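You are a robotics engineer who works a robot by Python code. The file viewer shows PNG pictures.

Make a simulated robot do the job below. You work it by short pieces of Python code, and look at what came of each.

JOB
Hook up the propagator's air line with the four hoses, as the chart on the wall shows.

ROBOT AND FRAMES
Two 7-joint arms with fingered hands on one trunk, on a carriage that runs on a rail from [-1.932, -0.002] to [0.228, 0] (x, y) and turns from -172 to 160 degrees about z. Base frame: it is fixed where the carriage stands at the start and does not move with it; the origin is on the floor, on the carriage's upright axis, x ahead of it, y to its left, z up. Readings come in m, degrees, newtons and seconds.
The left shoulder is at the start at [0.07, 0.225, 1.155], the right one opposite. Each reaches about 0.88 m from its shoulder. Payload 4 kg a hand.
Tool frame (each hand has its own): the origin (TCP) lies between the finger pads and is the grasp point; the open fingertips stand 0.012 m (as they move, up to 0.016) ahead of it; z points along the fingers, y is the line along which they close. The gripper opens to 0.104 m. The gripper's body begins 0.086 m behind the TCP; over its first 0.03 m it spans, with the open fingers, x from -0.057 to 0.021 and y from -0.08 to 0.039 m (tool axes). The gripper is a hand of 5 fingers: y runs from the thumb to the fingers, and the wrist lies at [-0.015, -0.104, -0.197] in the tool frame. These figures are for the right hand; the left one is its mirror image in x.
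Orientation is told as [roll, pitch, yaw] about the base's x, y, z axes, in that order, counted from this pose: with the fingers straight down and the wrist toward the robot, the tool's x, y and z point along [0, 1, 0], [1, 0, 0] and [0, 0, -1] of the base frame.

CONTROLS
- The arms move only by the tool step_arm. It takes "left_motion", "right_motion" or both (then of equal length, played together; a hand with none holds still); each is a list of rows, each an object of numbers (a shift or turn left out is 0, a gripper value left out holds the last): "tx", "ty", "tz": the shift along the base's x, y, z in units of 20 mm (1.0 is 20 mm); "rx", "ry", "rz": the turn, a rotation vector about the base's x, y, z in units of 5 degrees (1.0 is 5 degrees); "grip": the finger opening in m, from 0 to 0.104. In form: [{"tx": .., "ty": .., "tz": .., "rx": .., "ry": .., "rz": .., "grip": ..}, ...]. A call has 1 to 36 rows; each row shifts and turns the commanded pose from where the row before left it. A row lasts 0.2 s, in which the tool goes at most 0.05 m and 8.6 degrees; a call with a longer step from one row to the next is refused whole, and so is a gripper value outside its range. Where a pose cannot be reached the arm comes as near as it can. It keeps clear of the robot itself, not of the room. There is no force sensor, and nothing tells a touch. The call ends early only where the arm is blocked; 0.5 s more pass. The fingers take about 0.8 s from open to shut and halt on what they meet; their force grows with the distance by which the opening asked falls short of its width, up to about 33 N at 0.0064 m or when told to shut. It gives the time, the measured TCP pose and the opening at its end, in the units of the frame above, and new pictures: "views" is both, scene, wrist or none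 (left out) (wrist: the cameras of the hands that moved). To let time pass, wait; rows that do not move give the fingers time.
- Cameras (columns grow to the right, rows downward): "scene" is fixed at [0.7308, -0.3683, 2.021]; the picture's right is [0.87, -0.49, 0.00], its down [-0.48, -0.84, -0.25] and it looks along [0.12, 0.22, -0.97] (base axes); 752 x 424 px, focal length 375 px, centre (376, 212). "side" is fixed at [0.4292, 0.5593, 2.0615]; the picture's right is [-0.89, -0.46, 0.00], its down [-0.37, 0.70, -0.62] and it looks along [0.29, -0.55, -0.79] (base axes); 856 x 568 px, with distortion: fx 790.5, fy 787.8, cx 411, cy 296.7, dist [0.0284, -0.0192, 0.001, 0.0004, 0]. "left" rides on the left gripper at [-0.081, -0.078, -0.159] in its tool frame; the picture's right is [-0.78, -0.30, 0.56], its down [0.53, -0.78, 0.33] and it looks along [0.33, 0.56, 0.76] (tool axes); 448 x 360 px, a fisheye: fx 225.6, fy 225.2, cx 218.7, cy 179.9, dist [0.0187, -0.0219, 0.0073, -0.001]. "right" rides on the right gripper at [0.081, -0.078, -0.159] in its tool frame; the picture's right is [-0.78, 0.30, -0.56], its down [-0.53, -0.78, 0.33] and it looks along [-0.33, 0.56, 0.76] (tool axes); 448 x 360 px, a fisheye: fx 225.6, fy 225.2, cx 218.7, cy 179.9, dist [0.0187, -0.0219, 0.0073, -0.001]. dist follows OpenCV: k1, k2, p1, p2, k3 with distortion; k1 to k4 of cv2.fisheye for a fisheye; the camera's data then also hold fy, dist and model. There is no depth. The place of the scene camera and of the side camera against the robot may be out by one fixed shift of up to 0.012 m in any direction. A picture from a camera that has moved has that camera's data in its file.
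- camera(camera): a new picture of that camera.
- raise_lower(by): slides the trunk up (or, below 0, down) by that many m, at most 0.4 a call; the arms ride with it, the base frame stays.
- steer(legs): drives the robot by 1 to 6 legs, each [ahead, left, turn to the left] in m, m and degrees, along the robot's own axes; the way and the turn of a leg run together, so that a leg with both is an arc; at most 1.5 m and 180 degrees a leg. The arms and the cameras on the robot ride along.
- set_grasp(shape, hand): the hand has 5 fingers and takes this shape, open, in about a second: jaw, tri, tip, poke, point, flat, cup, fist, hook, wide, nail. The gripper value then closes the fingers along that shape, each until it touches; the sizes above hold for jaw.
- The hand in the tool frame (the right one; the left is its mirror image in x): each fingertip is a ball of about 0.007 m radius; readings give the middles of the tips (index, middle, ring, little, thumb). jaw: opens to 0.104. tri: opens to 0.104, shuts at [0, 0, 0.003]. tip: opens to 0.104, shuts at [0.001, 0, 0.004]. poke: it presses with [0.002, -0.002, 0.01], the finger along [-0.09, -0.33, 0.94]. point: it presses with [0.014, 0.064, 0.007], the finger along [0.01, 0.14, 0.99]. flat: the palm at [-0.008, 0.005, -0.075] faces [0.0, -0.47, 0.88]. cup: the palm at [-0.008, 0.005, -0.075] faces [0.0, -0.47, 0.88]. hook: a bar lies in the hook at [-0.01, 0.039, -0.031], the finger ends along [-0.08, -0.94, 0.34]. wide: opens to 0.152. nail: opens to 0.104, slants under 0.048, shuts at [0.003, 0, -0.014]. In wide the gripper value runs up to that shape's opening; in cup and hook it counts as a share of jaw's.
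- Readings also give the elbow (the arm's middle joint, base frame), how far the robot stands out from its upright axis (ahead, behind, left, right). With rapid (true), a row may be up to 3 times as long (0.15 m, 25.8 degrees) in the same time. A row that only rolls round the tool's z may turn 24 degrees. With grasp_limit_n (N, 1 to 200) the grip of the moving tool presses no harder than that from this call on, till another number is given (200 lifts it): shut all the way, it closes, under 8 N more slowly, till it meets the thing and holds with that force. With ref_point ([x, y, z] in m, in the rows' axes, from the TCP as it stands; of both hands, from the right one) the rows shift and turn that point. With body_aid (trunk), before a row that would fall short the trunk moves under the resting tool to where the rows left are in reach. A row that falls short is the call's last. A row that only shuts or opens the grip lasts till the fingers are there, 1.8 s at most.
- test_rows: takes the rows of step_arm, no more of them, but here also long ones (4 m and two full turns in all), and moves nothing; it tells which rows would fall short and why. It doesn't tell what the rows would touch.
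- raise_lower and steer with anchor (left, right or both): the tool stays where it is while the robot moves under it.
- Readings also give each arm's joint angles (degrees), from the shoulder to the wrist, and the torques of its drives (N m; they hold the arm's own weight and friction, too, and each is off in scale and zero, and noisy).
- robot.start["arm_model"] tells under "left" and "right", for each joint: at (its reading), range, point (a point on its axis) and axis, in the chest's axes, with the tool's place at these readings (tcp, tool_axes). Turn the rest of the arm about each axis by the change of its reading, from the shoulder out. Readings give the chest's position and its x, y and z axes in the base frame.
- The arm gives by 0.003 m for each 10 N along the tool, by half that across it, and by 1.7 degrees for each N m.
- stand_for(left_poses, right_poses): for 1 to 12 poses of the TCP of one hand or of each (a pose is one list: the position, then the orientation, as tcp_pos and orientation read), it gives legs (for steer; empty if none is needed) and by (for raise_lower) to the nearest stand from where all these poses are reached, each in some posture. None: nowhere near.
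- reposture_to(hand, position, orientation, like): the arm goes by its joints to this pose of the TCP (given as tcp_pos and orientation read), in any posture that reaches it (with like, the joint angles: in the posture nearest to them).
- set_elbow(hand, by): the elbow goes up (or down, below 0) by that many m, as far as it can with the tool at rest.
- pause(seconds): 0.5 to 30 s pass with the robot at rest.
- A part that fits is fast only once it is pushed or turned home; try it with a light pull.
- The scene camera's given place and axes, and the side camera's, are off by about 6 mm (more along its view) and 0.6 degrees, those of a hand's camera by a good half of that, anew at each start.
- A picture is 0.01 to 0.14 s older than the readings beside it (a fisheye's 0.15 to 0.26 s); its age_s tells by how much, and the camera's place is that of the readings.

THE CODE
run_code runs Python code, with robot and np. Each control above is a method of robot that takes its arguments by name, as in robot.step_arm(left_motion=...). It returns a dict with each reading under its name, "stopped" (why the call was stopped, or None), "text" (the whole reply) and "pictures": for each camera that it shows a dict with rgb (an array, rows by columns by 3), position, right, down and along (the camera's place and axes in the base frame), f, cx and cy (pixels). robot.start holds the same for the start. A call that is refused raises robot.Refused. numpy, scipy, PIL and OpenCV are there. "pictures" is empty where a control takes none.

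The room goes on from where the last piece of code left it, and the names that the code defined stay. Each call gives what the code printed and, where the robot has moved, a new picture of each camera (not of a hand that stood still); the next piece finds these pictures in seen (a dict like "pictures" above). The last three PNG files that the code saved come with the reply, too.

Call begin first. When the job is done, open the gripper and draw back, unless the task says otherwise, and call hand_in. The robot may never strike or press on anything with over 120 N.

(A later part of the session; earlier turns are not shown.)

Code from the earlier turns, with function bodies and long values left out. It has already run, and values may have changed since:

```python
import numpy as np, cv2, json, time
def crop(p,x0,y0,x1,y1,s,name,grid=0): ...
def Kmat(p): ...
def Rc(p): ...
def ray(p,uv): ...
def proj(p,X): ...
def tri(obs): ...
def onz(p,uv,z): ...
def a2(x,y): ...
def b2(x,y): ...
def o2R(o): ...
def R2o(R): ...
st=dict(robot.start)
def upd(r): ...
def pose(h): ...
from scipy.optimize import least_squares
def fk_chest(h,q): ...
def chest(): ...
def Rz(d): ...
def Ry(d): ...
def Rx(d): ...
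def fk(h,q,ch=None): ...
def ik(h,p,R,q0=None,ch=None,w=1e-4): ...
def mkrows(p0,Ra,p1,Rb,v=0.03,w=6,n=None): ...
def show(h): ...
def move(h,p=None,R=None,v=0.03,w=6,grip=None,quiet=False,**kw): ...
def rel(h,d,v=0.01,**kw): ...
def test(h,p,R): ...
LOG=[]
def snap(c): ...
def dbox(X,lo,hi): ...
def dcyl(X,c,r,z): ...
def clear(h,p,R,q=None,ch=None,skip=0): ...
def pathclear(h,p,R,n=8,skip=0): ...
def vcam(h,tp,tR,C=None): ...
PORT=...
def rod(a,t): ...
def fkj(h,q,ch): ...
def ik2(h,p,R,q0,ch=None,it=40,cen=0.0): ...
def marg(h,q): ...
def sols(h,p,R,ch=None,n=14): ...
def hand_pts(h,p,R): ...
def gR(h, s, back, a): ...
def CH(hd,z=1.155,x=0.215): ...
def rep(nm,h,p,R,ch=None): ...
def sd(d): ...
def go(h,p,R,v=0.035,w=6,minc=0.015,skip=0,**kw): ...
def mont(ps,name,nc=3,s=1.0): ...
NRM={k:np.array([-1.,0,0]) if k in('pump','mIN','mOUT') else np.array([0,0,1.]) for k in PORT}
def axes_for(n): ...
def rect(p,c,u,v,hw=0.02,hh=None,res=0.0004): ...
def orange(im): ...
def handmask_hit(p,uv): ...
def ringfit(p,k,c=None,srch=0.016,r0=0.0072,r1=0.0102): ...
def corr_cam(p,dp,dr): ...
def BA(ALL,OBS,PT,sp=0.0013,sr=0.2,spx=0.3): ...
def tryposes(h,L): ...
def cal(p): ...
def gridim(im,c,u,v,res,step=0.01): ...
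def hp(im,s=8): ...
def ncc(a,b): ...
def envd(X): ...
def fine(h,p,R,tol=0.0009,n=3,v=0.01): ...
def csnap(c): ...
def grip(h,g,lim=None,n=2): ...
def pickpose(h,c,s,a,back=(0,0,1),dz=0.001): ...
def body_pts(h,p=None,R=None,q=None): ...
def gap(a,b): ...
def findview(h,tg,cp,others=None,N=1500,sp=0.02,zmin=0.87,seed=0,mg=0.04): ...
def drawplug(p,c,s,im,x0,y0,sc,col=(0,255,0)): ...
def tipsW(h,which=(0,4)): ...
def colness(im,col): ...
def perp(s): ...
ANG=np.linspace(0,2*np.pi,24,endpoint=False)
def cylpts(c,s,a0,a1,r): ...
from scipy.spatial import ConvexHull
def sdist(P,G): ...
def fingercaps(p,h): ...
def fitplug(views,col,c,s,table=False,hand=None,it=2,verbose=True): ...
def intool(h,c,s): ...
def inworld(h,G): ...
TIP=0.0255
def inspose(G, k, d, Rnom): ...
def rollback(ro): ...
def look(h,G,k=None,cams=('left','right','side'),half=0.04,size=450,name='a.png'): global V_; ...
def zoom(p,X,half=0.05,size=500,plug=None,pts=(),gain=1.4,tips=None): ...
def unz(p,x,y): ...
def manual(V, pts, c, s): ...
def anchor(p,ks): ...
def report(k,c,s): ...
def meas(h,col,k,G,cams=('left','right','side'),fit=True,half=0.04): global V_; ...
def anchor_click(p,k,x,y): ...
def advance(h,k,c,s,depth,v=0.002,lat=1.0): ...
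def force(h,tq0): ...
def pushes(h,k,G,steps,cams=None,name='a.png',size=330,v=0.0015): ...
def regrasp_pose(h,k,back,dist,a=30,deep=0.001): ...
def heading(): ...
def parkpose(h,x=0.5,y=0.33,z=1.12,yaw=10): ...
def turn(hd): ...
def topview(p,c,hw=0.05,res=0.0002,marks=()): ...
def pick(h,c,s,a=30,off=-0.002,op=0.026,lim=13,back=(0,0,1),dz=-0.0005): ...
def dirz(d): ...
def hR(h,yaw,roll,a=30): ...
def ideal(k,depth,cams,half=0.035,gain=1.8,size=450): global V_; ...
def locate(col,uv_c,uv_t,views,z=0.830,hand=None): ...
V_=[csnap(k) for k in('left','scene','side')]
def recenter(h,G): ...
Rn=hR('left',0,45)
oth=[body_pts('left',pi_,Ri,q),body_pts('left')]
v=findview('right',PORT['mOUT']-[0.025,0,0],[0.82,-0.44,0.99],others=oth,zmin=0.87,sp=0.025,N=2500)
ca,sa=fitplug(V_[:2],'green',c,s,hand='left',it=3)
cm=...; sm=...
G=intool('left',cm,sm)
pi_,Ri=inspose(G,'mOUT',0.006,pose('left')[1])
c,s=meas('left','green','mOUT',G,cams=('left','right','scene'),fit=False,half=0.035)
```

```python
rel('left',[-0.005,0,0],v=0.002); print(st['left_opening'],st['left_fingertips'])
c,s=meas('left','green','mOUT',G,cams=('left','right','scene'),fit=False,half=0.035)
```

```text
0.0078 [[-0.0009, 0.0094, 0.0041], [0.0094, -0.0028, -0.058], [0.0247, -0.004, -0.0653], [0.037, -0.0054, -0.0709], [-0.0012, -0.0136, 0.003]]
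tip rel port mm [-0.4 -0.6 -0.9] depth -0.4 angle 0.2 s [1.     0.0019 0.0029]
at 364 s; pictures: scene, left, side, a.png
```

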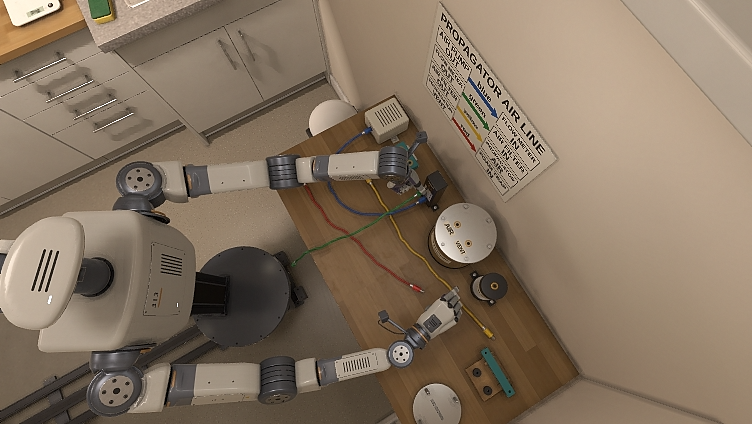

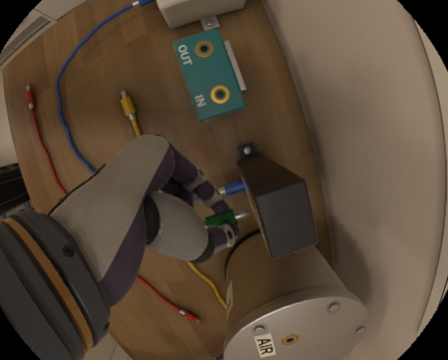

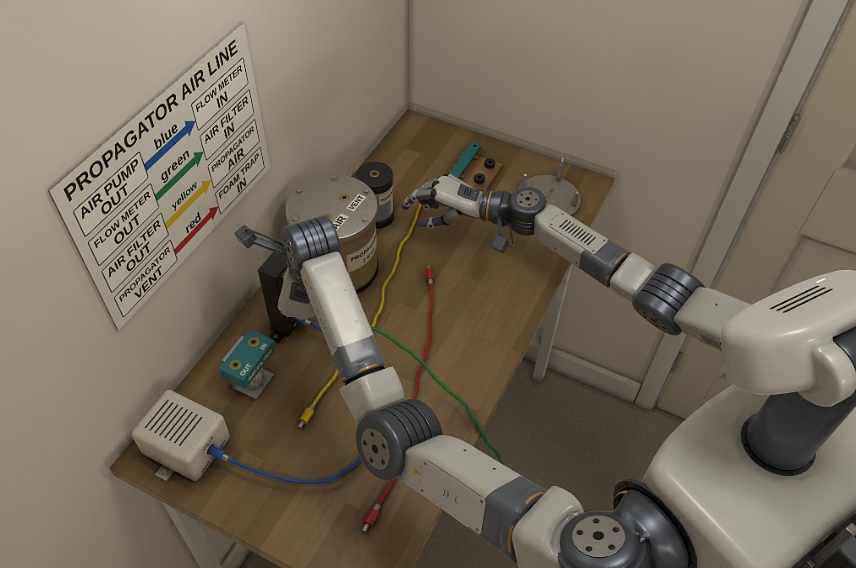

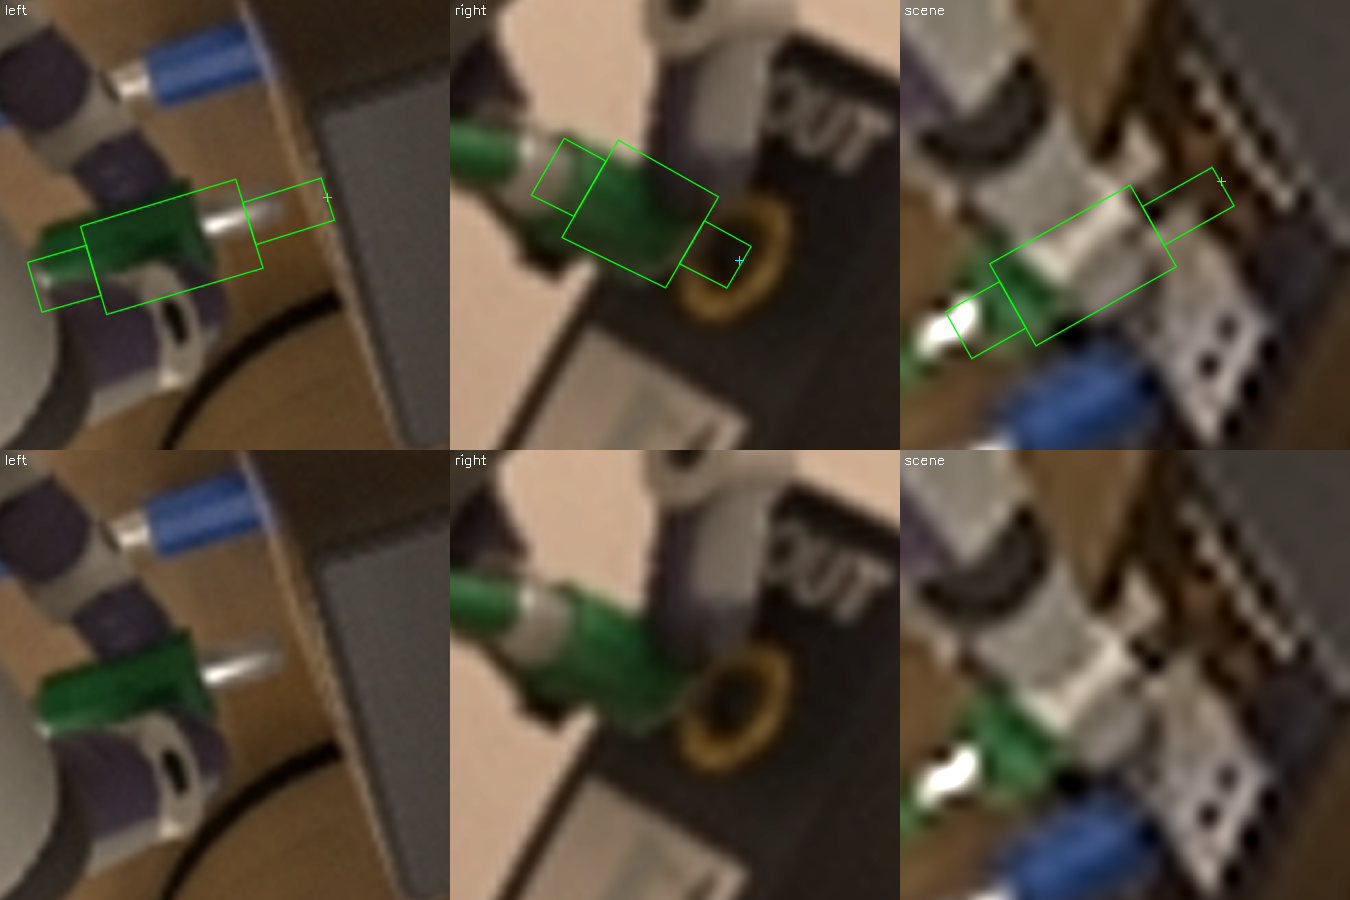

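```python
L=V_[0]; print(L.get('anch'),V_[1].get('anch'),L['position'])
def drawlines(p,im,pts,col=(255,255,0),closed=True):
    x0,y0,sc,size=p['zm']; P=(np.atleast_2d(proj(p,pts))-[x0,y0]+.5)*sc-.5
    cv2.polylines(im,[np.round(P*16).astype(np.int32)],closed,col,1,cv2.LINE_AA,4)
def circ(k,r): u,v=axes_for(NRM[k]); return PORT[k]+r*(np.cos(ANG)[:,None]*u+np.sin(ANG)[:,None]*v)
ims=[]
for p in(L,V_[1],LOG[[i for i,l in enumerate(LOG) if l['cam']=='left'][-7]]):
    p=p if 'zm' in p else cal(p)
    im=zoom(p,PORT['mOUT']-[0.005,0,0],0.06,660,(PORT['mIN']-[0.013,0,0],[1,0,0]),[PORT['mOUT']],gain=1.8)
    y=PORT['mOUT'][1]; x=PORT['mOUT'][0]
    drawlines(p,im,[[x,y-0.026,1.004],[x,y+0.026,1.004],[x+0.038,y+0.026,1.004],[x+0.038,y-0.026,1.004]]); drawlines(p,im,circ('mOUT',0.0102)); ims.append(im)
mont(ims,'a.png',2)
```

```text
None [-0.0008  0.0009 -0.0001] [ 1.0322 -0.0696  1.1466]
at 364 s; pictures: a.png
```

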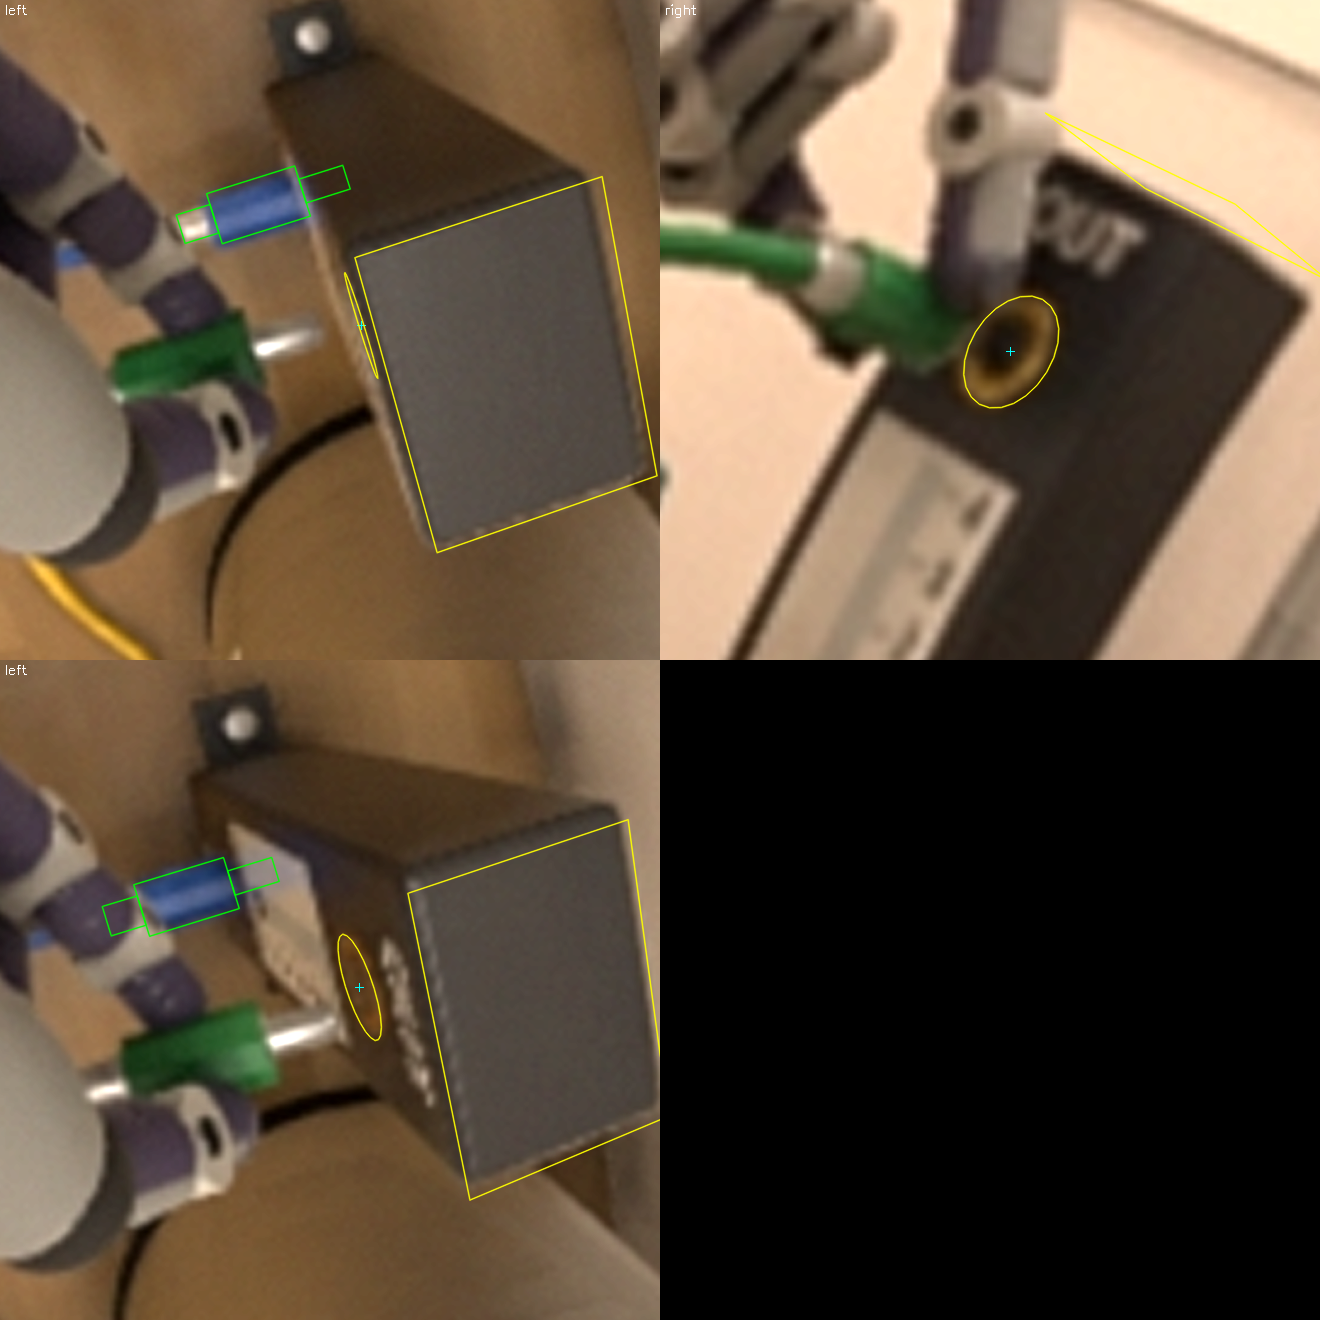

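```python
def drawplug(p,c,s,im,x0,y0,sc,col=(0,255,0)):
    s=np.array(s,float)/np.linalg.norm(s)
    for a0,a1,r,cl in((0.013,0.0255,0.0035,(255,255,0)),(-0.013,0.013,0.0073,(255,0,255)),(-0.023,-0.013,0.0042,(0,255,255))):
        P=(proj(p,cylpts(c,s,a0,a1,r))-[x0,y0]+.5)*sc-.5; Hh=P[ConvexHull(P).vertices]
        cv2.polylines(im,[np.round(Hh*16).astype(np.int32)],True,cl,1,cv2.LINE_AA,4)
V_=[anchor(csnap(k),['mOUT']) for k in('left','right')]
c,s=inworld('left',G); c=c-[0.007,0,0]
ca,sa=fitplug(V_,'green',c,s,hand='left',it=3); report('mOUT',ca,sa)
m=c+s*0.005
mont([zoom(p,m,0.032,640,(ca,sa),[PORT['mOUT']],gain=2.0) for p in V_]+[zoom(p,m,0.032,640,gain=2.0) for p in V_],'a.png',2)
```

```text
plug green [ 1.0086 -0.1429  0.9632] [0.9912 0.1291 0.0302] tip [ 1.0339 -0.1396  0.964 ]
tip rel port mm [-7.   4.  -1.2] depth -7.0 angle 7.6 s [0.9912 0.1291 0.0302]
at 369 s; pictures: a.png
```

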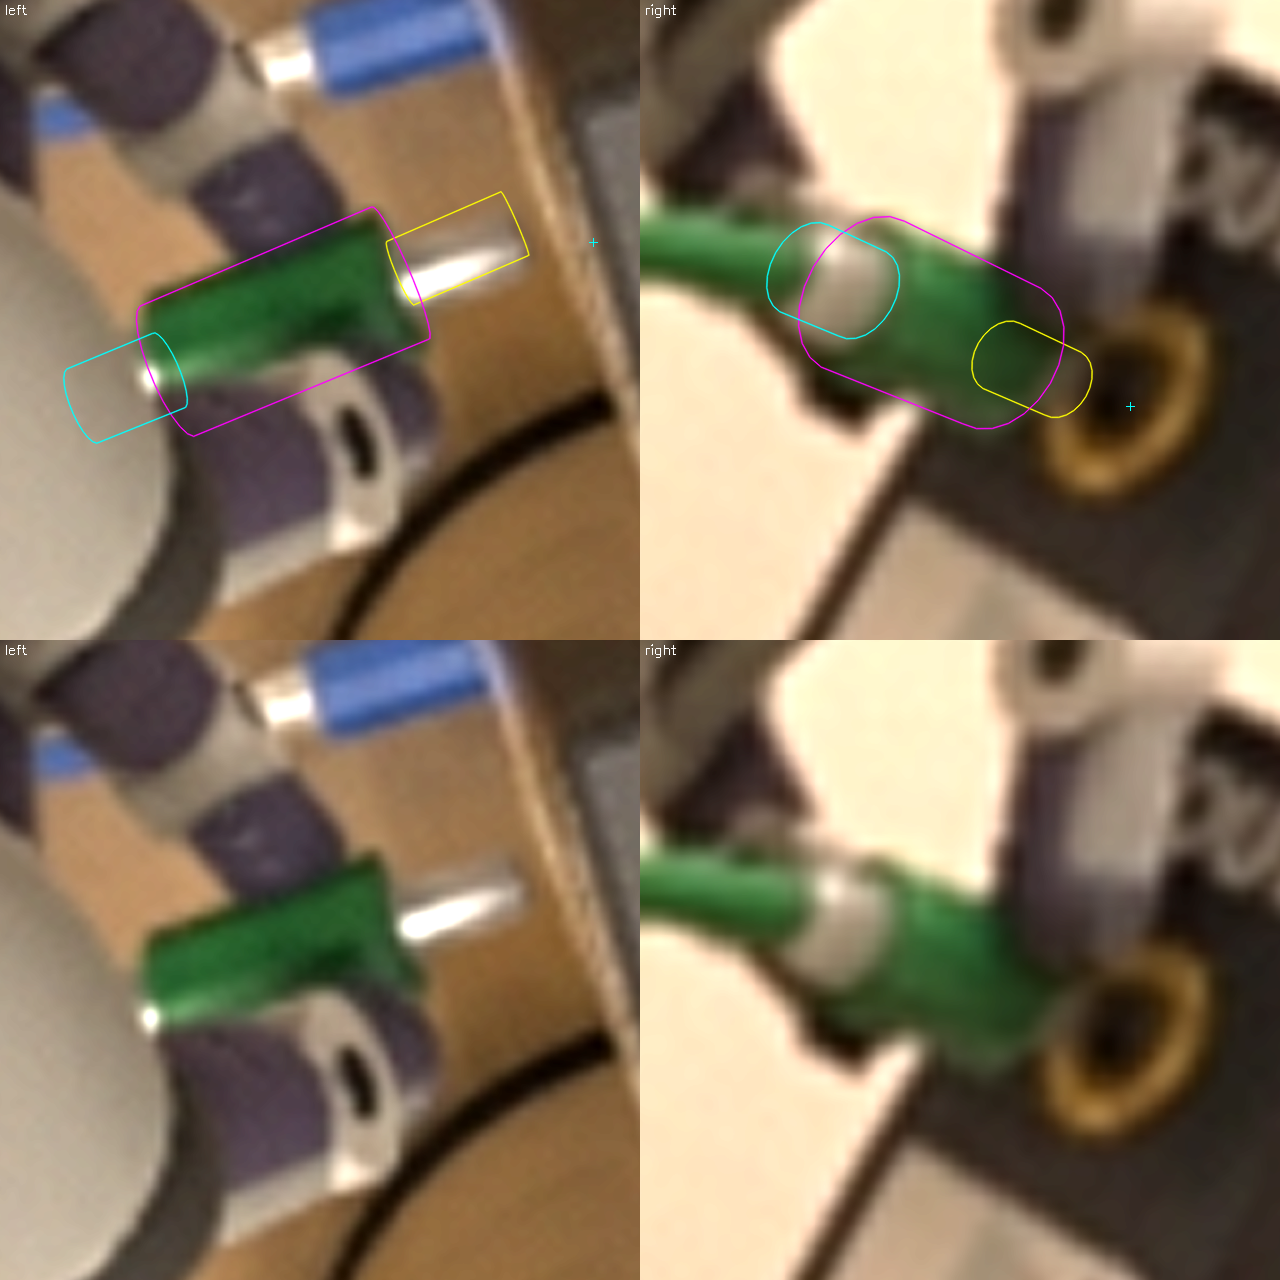

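```python
def manual(V,pts,c,s):
    # pts: (view, x, y, t): t axial place, None = on the axis, ('e',r) = on the outline of radius r
    a,b=perp(s)
    def un(x): ss=s+a*x[3]*50+b*x[4]*50; return c+x[:3],ss/np.linalg.norm(ss)
    RAYS=[ray(V[i],unz(V[i],u,v)) for i,u,v,t in pts]
    def f(x):
        cc,ss=un(x); r=[]
        for (i,u,v,t),(o,d) in zip(pts,RAYS):
            if t is None or isinstance(t,tuple):
                n=np.cross(d,ss); e=(cc-o)@n/np.linalg.norm(n); r+=[e if t is None else abs(e)-t[1]]
            else: w=cc+ss*t-o; r+=list(w-d*(w@d))
        return np.r_[np.array(r)*1000,x*10]
    so=least_squares(f,np.zeros(5),x_scale=1e-3); cc,ss=un(so.x); print('manual',cc,ss,'tip',cc+ss*TIP,'res',np.round(np.abs(so.fun).max(),2)); return cc,ss
EB=('e',0.0073)
cm,sm=manual(V_,[(0,520,242,TIP),(0,402,277,0.013),(0,160,298,EB),(0,365,220,EB),(0,420,352,EB),(1,808,258,-0.023),(1,985,432,EB),(1,900,397,EB),(1,885,220,EB),(1,980,260,EB)],c,s); report('mOUT',cm,sm)
G=intool('left',cm,sm)
v=findview('right',PORT['mOUT']-[0.015,0,0],[0.88,-0.42,1.10],others=[body_pts('left')],zmin=0.9,sp=0.025,N=3000)
if v:
    go('right',[0.85,-0.45,1.05],o2R([0,-35,5]),v=0.025); go('right',*v,v=0.025)
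V_=[anchor(csnap(k),['mOUT']) for k in('left','right')]
mont([zoom(p,m,0.032,640,(cm,sm),[PORT['mOUT']],gain=2.0) for p in V_]+[zoom(p,m,0.032,640,gain=2.0) for p in V_],'a.png',2)
```

```text
manual [ 1.0086 -0.1435  0.9632] [0.9958 0.0876 0.0254] tip [ 1.034  -0.1412  0.9639] res 0.8
tip rel port mm [-6.8  2.4 -1.3] depth -6.8 angle 5.2 s [0.9958 0.0876 0.0254]
no view 315
at 370 s; pictures: a.png
```

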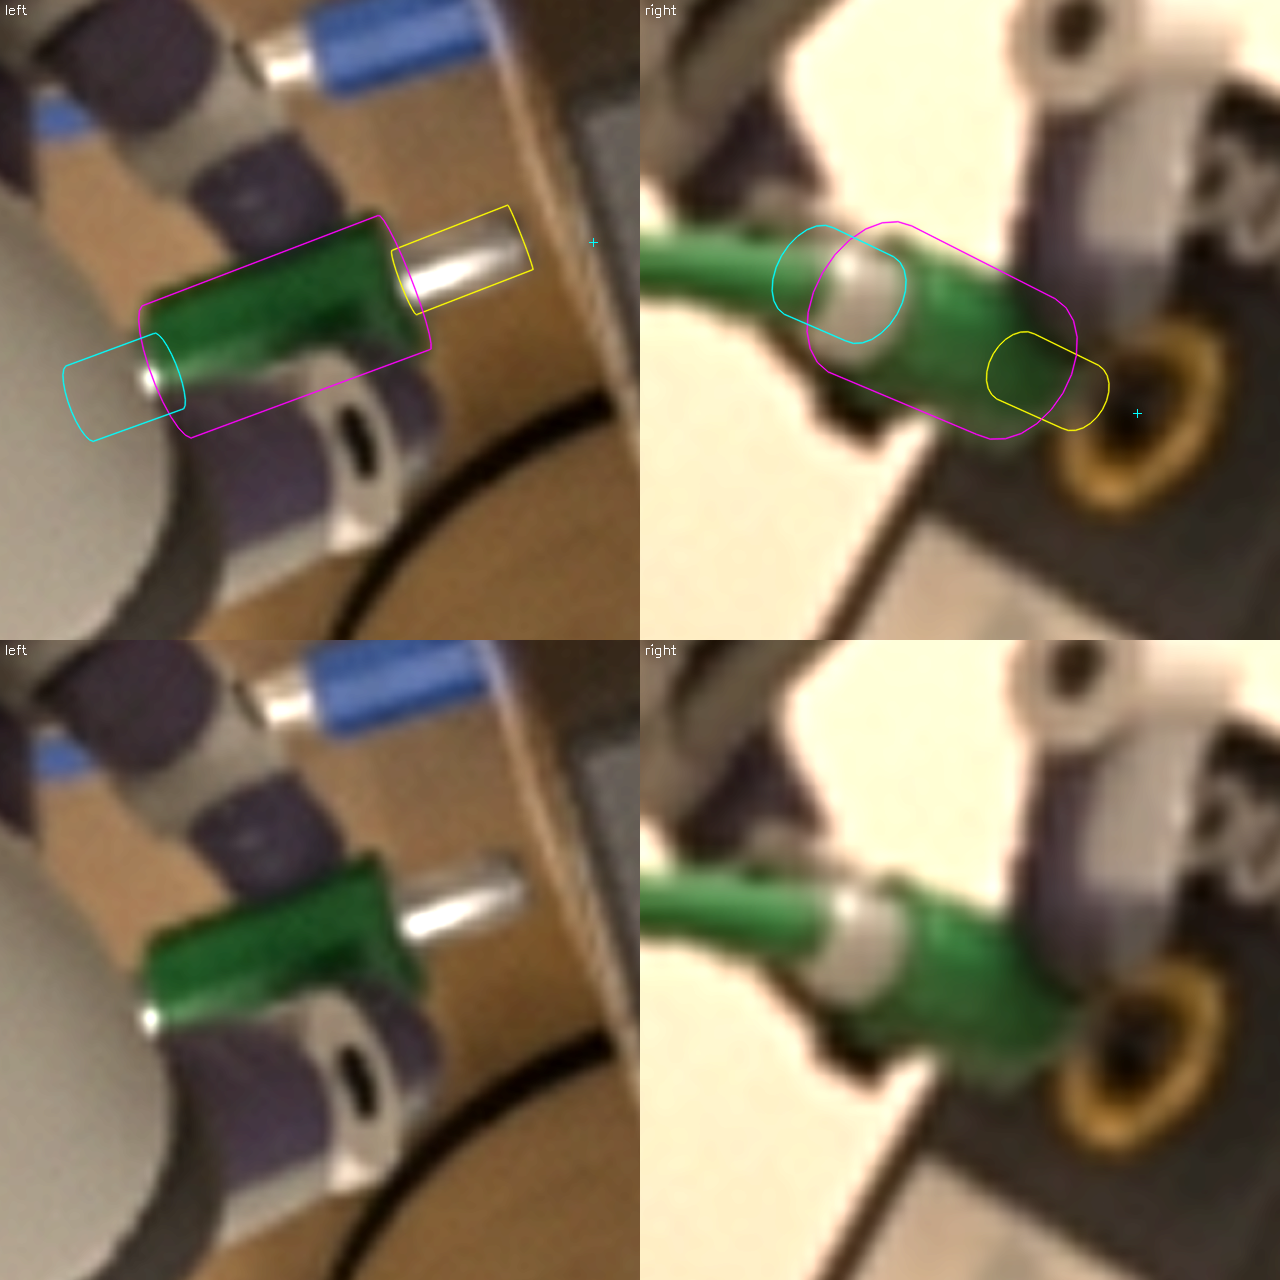

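```python
sm2=np.array([0.997,0.065,0.02]); sm2/=np.linalg.norm(sm2); tipw=cm+sm*TIP+[0,0,-0.0003]
G=intool('left',tipw-sm2*TIP,sm2)
pi_,Ri=inspose(G,'mOUT',0.0025,pose('left')[1]); print(R2o(Ri),clear('left',pi_+[0.01,0,0],Ri,skip=2))
move('left',pi_-[0.002,0,0],Ri,v=0.002,w=2,quiet=True); fine('left',pi_,Ri,v=0.002,n=2)
def look2(h,k,G,cams=('left','right'),half=0.032,size=640,gain=1.8):
    global V_
    V_=[anchor(csnap(x),[k]) for x in cams]; c,s=inworld(h,G); report(k,c,s); m=c+s*0.008; n=-NRM[k]
    ims=[]
    for p in V_:
        im=zoom(p,m,half,size,(c,s),[PORT[k]],gain=gain); drawlines(p,im,[PORT[k],PORT[k]-n*0.06],(0,255,0),False); ims.append(im)
    mont(ims+[zoom(p,m,half,size,gain=gain) for p in V_],'a.png',len(cams)); return c,s
c,s=look2('left','mOUT',G)
```

```text
[-15.195   44.588   94.2981] (0.012, 'meter', 16)
fine left [ 1.016 -0.138  0.969] err [1.1 1.5 0.3] [0.2 0.2 0.3] q [69.7, 12.7, -20.4, 48.7, 23.2, -101.4, 138.7]
tip rel port mm [-1.4  1.6  0.2] depth -1.4 angle 0.3 s [ 1.      0.0046 -0.0027]
at 374 s; pictures: scene, left, side, a.png
```

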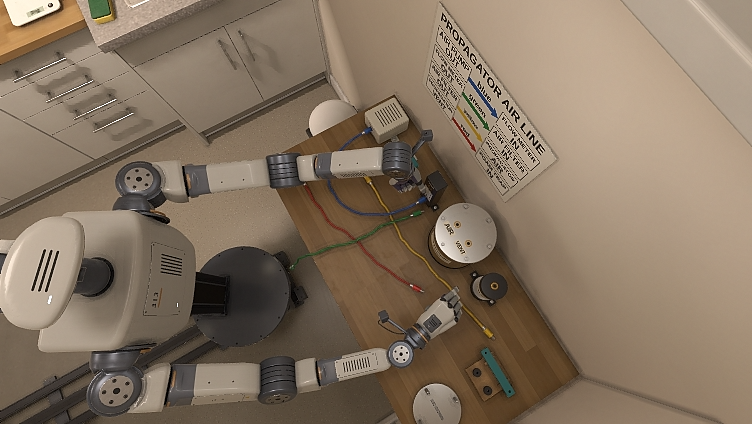

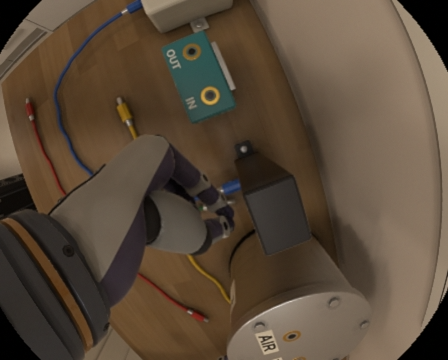

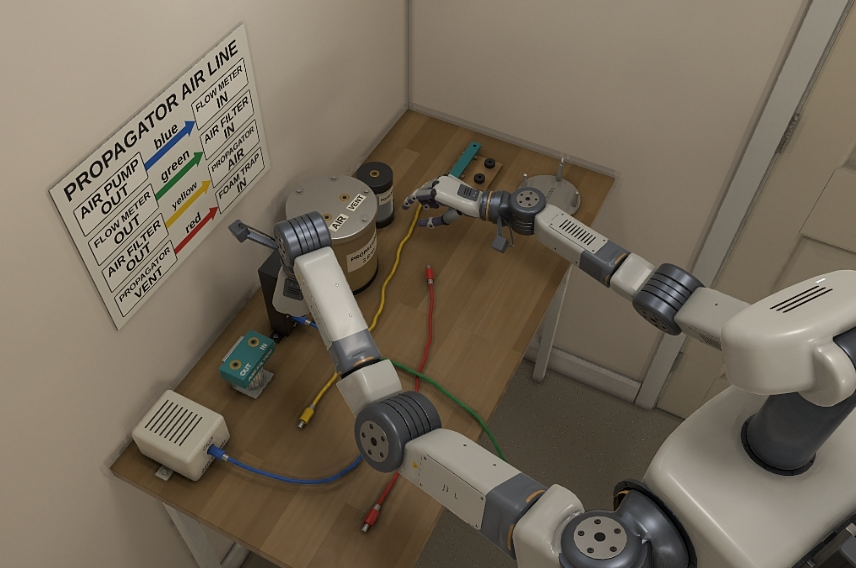

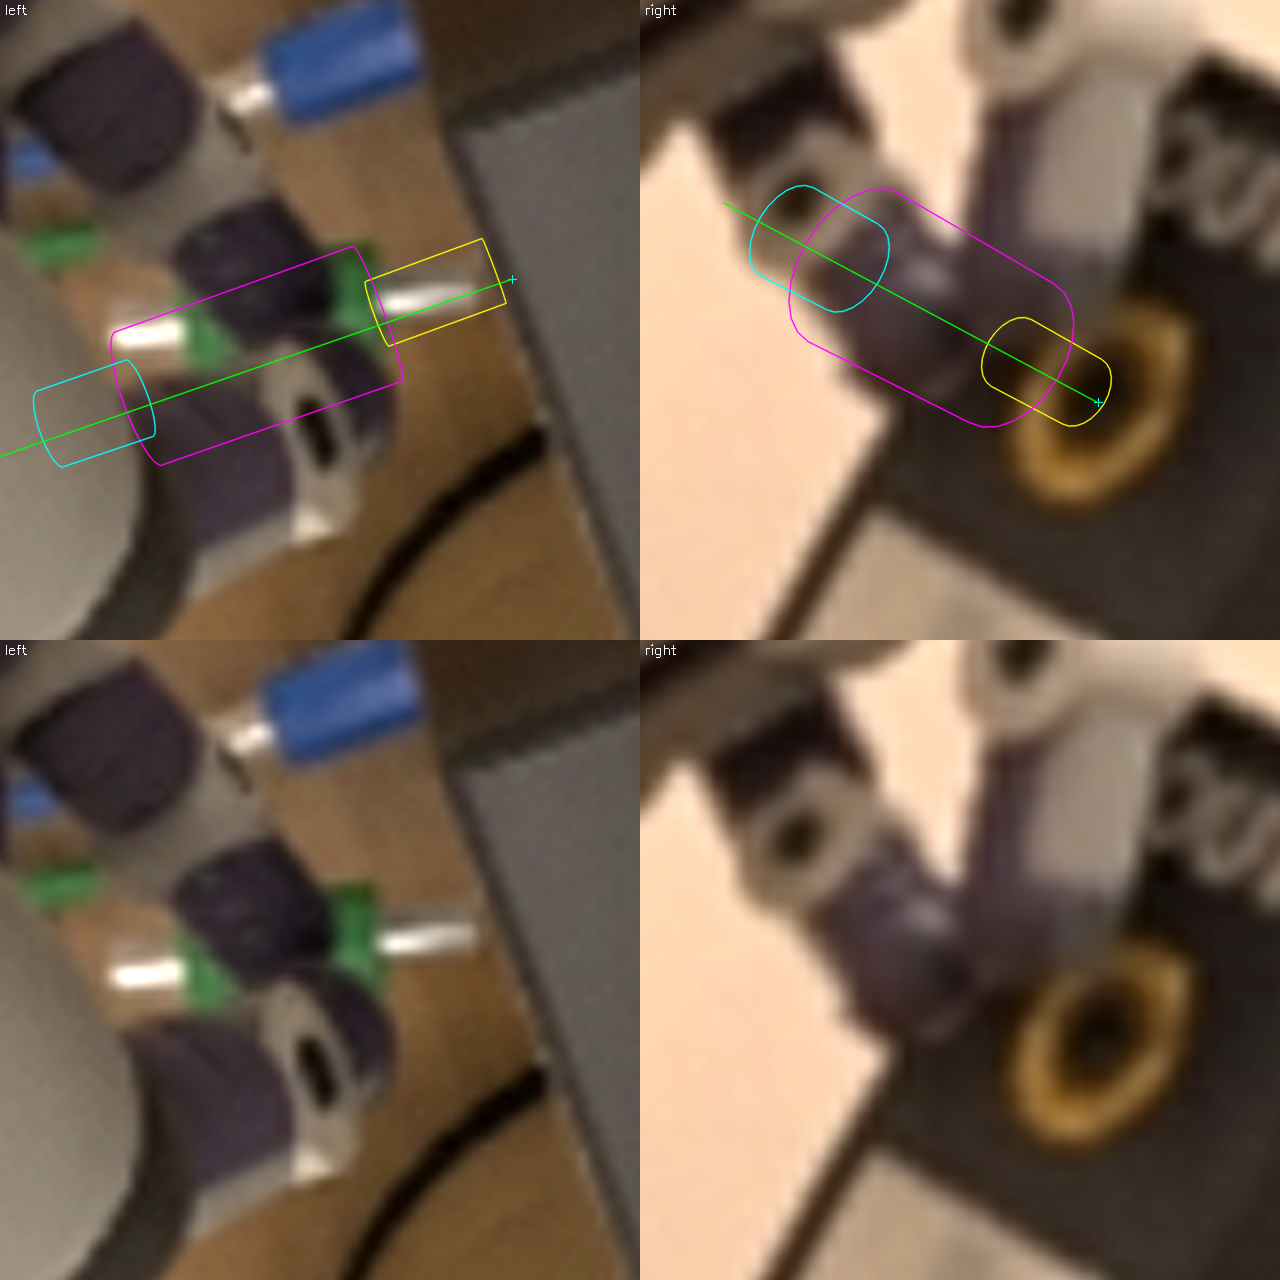

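```python
rel('left',[-0.04,0,0],v=0.01); grip('left',0.03)
go('left',[0.9,-0.12,0.98],hR('left',-20,25),v=0.02)
V_=[csnap(k) for k in('left','right','scene','side')]
c,s=locate('green',(417,214),(424,212),[V_[0],V_[2]])
c,s=fitplug(V_[:3],'green',c,s,it=2)
mont([topview(V_[0],np.array([0.98,-0.19,0.832]),0.11,0.0004),zoom(V_[1],c,0.08,550,(c,s)),crop(V_[2],270,170,450,310,3,None,20),crop(V_[3],380,330,560,510,3,None,20)],'a.png',2)
```

```text
left opening 0.0279 tips [-0.0002, 0.0218, 0.0034] [0.009, -0.0037, -0.0471] [0.0001, -0.0228, 0.0025]
left [ 0.8979 -0.1198  0.9788] [-30.2, 25.3, 70.1] open 0.028 q [60.0, 26.4, -42.0, 92.7, 28.8, -115.3, 145.3] elb [0.6918, 0.1566, 1.0133] chest [0.2152, -0.0003, 1.1568]
   err mm [-2.1  0.2 -1.2] deg [-0.34 -0.07  0.18]
plug green [ 0.9931 -0.1688  0.83  ] [ 0.9922 -0.1247  0.    ] tip [ 1.0184 -0.172   0.83  ]
plug green [ 0.9951 -0.1697  0.8284] [ 0.9915 -0.1169  0.0568] tip [ 1.0204 -0.1727  0.8299]
at 380 s; pictures: scene, left, side, a.png
```

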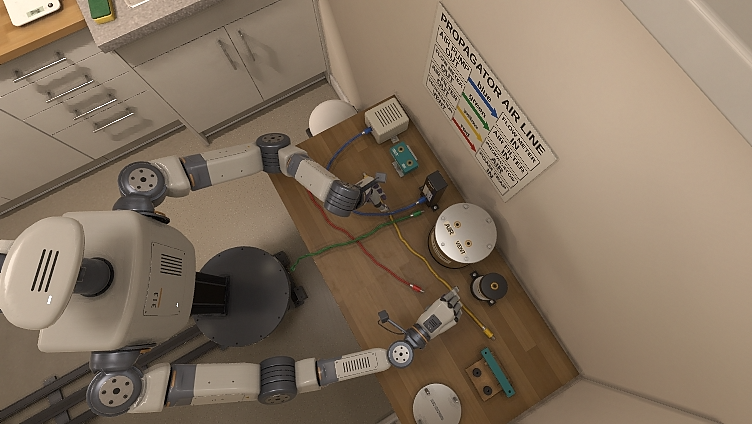

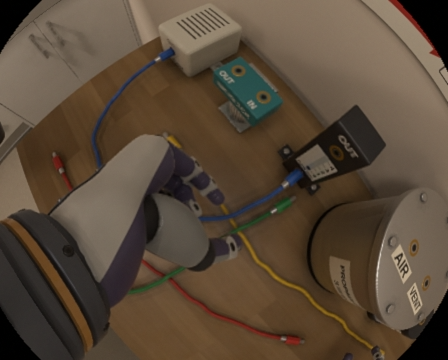

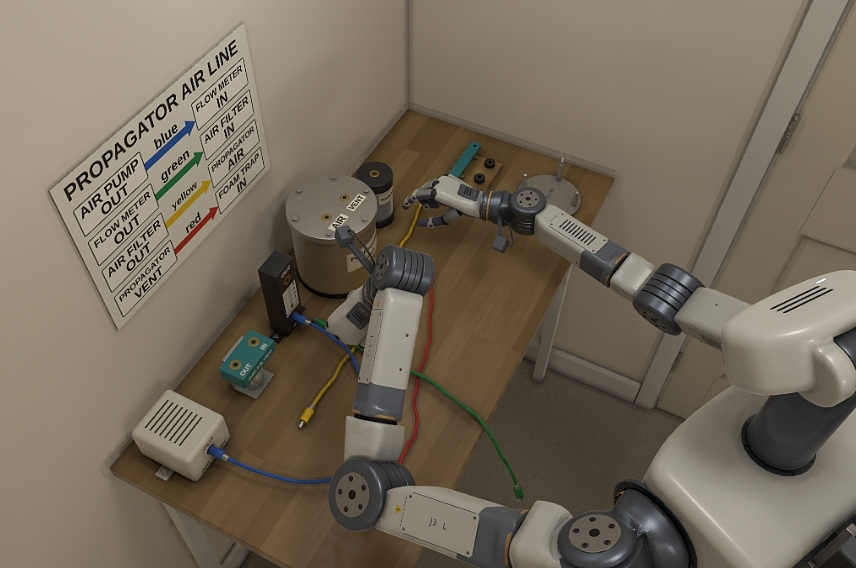

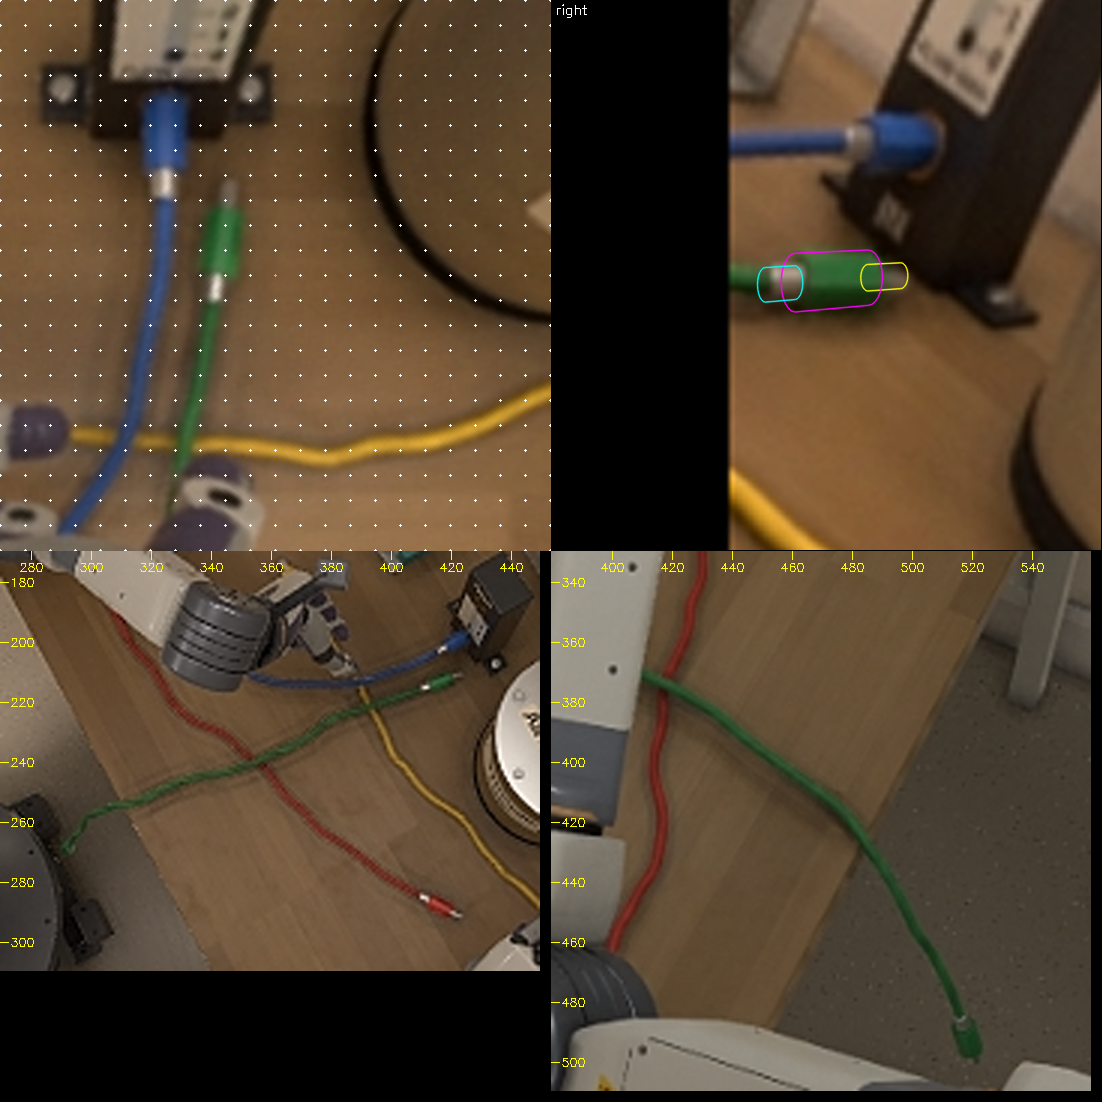

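```python
def samp(img,uv):
    return cv2.remap(img,uv[...,0].astype(np.float32),uv[...,1].astype(np.float32),cv2.INTER_LINEAR,borderValue=0)
def cmap(p,col):
    m=colness(p['rgb'],col).astype(np.float32)
    if col=='green':
        f=p['rgb'].astype(np.float32); m=np.clip((f[...,1]-np.maximum(f[...,0],f[...,2]))/(f.sum(2)+25)/0.1,0,1)
    return cv2.GaussianBlur(m,(0,0),0.9)
def section(views,col,c,n,hw=0.03,res=0.0005):
    a,b=perp(np.array(n,float)/np.linalg.norm(n)); g=np.arange(-hw,hw,res); A,B=np.meshgrid(g,g); X=np.array(c)+A[...,None]*a+B[...,None]*b
    sc=np.ones(A.shape)
    for p in views:
        if ('cm',col) not in p: p[('cm',col)]=cmap(p,col)
        sc*=samp(p[('cm',col)],proj(p,X.reshape(-1,3)).reshape(A.shape+(2,)))+0.02
    w=np.maximum(sc-sc.max()*0.6,0); j,i=np.unravel_index(sc.argmax(),sc.shape); w*=np.hypot(A-A[j,i],B-B[j,i])<0.01
    return (X*w[...,None]).sum((0,1))/w.sum(),float(sc.max()**(1/len(views)))
go('right',[0.75,-0.42,1.02],o2R([0,-25,10]),v=0.03)
go('right',[0.62,-0.33,0.95],o2R([10,-5,20]),v=0.03)
go('left',[0.8,-0.02,1.05],o2R([0,-15,-10]),v=0.03)
go('left',[0.66,0.08,0.97],o2R([-10,-5,-20]),v=0.03)
V_=[csnap(k) for k in('left','right','scene','side')]
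for x in np.arange(0.56,0.8,0.02):
    print(round(x,2),*section(V_[:3],'green',[x,-0.12,0.82 if x>0.59 else 0.77],[1,0,0],0.05))
cB,sB=tri([(V_[2],(292,269)),(V_[3],(518,492))])[0],np.array([-0.1,0,-1.]); print(cB)
mont([zoom(p,[0.62,-0.11,0.78],0.14,450) for p in V_],'a.png',2)
```

```text
right [ 0.7509 -0.42    1.0218] [-0.2, -25.1, 10.0] open 0.0358 q [67.9, 44.1, -58.9, 96.8, 64.9, -45.3, 11.4] elb [0.2807, -0.5426, 1.0709] chest [0.2152, -0.0002, 1.1563]
   err mm [0.9 0.  1.8] deg [-0.16 -0.13 -0.08]
right [ 0.6165 -0.328   0.9493] [9.9, -5.0, 20.1] open 0.0358 q [63.6, 50.6, -61.7, 113.5, 79.5, -60.0, 11.9] elb [0.2393, -0.5515, 1.0616] chest [0.2153, -0.0002, 1.1563]
   err mm [-3.5  2.  -0.7] deg [-0.09 -0.03  0.09]
left [ 0.799  -0.0186  1.052 ] [0.0, -14.8, -10.2] open 0.028 q [81.0, 60.1, -66.7, 131.0, 44.4, -97.9, 77.6] elb [0.6813, 0.3321, 1.1325] chest [0.2163, -0.0003, 1.1539]
   err mm [-1.   1.4  2. ] deg [ 0.04  0.2  -0.2 ]
Traceback (most recent call last):
  File "code60", line 20, in <module>
    go('left',[0.66,0.08,0.97],o2R([-10,-5,-20]),v=0.03)
    ~~^^^^^^^^^^^^^^^^^^^^^^^^^^^^^^^^^^^^^^^^^^^^^^^^^^
  File "code8", line 6, in go
    if 'would fall short' in t['text']: raise Exception(t['text'])
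                                        ^^^^^^^^^^^^^^^^^^^^^^^^^^
Exception: left hand would fall short: row 2, 3, 4 (row 2: joint 4 at its end (1 is at the shoulder); short by 0.01 m and 1.0 degrees; the last pose is in reach with the trunk moved by -0.2 m; with body_aid the robot looks for a place from which the rows are in reach)
left fingertips at the last pose, as now bent (base frame): [[0.681, 0.071, 0.967], [0.659, 0.098, 1.013], [0.661, 0.115, 1.018], [0.664, 0.127, 1.023], [0.639, 0.086, 0.964]]
at 388 s; pictures: scene, right, left, side
```

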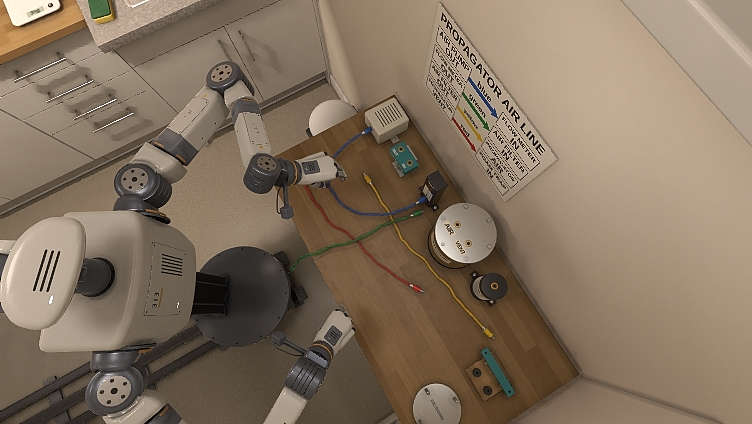

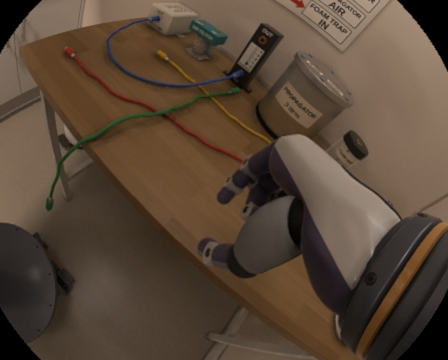

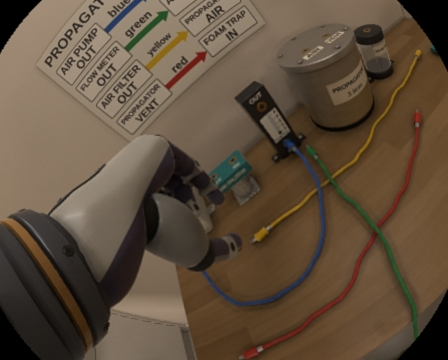

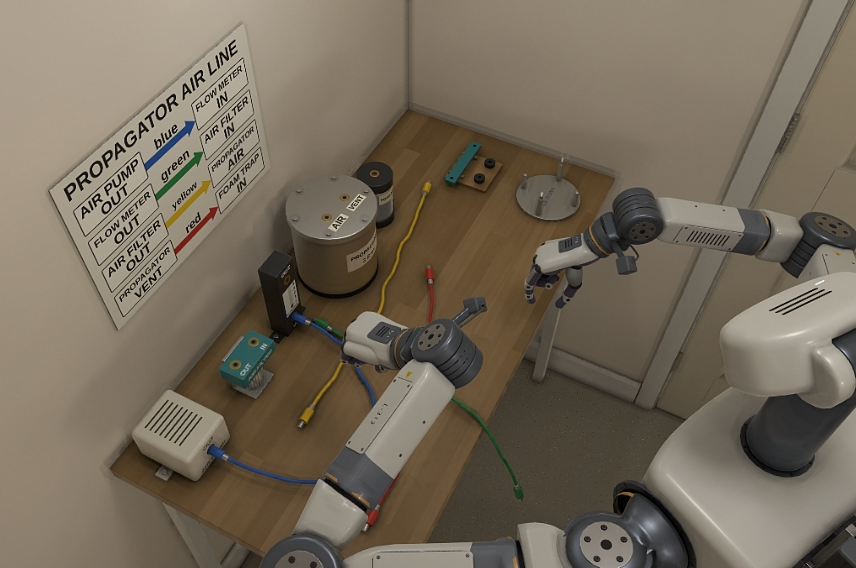

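```python
V_=[csnap(k) for k in('left','right','scene','side')]
for x in np.arange(0.58,0.92,0.02):
    print(round(x,2),*section(V_[1:3] if x<0.66 else V_[:3],'green',[x,-0.13,0.83 if x>0.59 else 0.78],[1,0,0],0.05))
cB=tri([(V_[2],(292,269)),(V_[3],(518,492)),(V_[1],(50,204))]); print(cB)
cB,sB=fitplug(V_[1:],'green',cB[0],[-0.15,0,-1.],it=3)
mont([zoom(p,cB,0.05,400,(cB,sB)) for p in V_[1:]],'a.png',3)
```

```text
0.58 [ 0.58   -0.1088  0.7916] 0.7186793546245439
0.6 [ 0.6    -0.1022  0.7947] 0.7735620682729343
0.62 [ 0.62   -0.1095  0.8143] 0.845669520120504
0.64 [ 0.64  -0.118  0.825] 0.7638951854966692
0.66 [ 0.66   -0.1233  0.8349] 0.8595510446521408
0.68 [ 0.68   -0.1253  0.8403] 0.8071365651235825
0.7 [ 0.7    -0.1284  0.8428] 0.7606820829196113
0.72 [ 0.72   -0.1336  0.8431] 0.8266172794923209
0.74 [ 0.74   -0.1412  0.8407] 0.7991241265704803
0.76 [ 0.76   -0.1454  0.8382] 0.767689972751088
0.78 [ 0.78   -0.1479  0.8368] 0.612522402850154
0.8 [ 0.8    -0.1491  0.8353] 0.8114178314114899
0.82 [ 0.82   -0.1507  0.8336] 0.7306861300745853
0.84 [ 0.84   -0.1511  0.8327] 0.7357802944392132
0.86 [ 0.86   -0.1479  0.833 ] 0.7691900587220354
0.88 [ 0.88   -0.1479  0.8326] 0.7752377197164281
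0.9 [ 0.9    -0.1518  0.8303] 0.7014900046747451
0.92 [ 0.92   -0.1554  0.8302] 0.6761994746582625
(array([ 0.5411, -0.0976,  0.6753]), [array([ 0.6, -0.3]), array([1.2, 0.2]), array([-0.2, -0.2])])
plug green [ 0.5423 -0.0965  0.6781] [-0.458   0.1464 -0.8768] tip [ 0.5306 -0.0928  0.6557]
at 388 s; pictures: a.png
```

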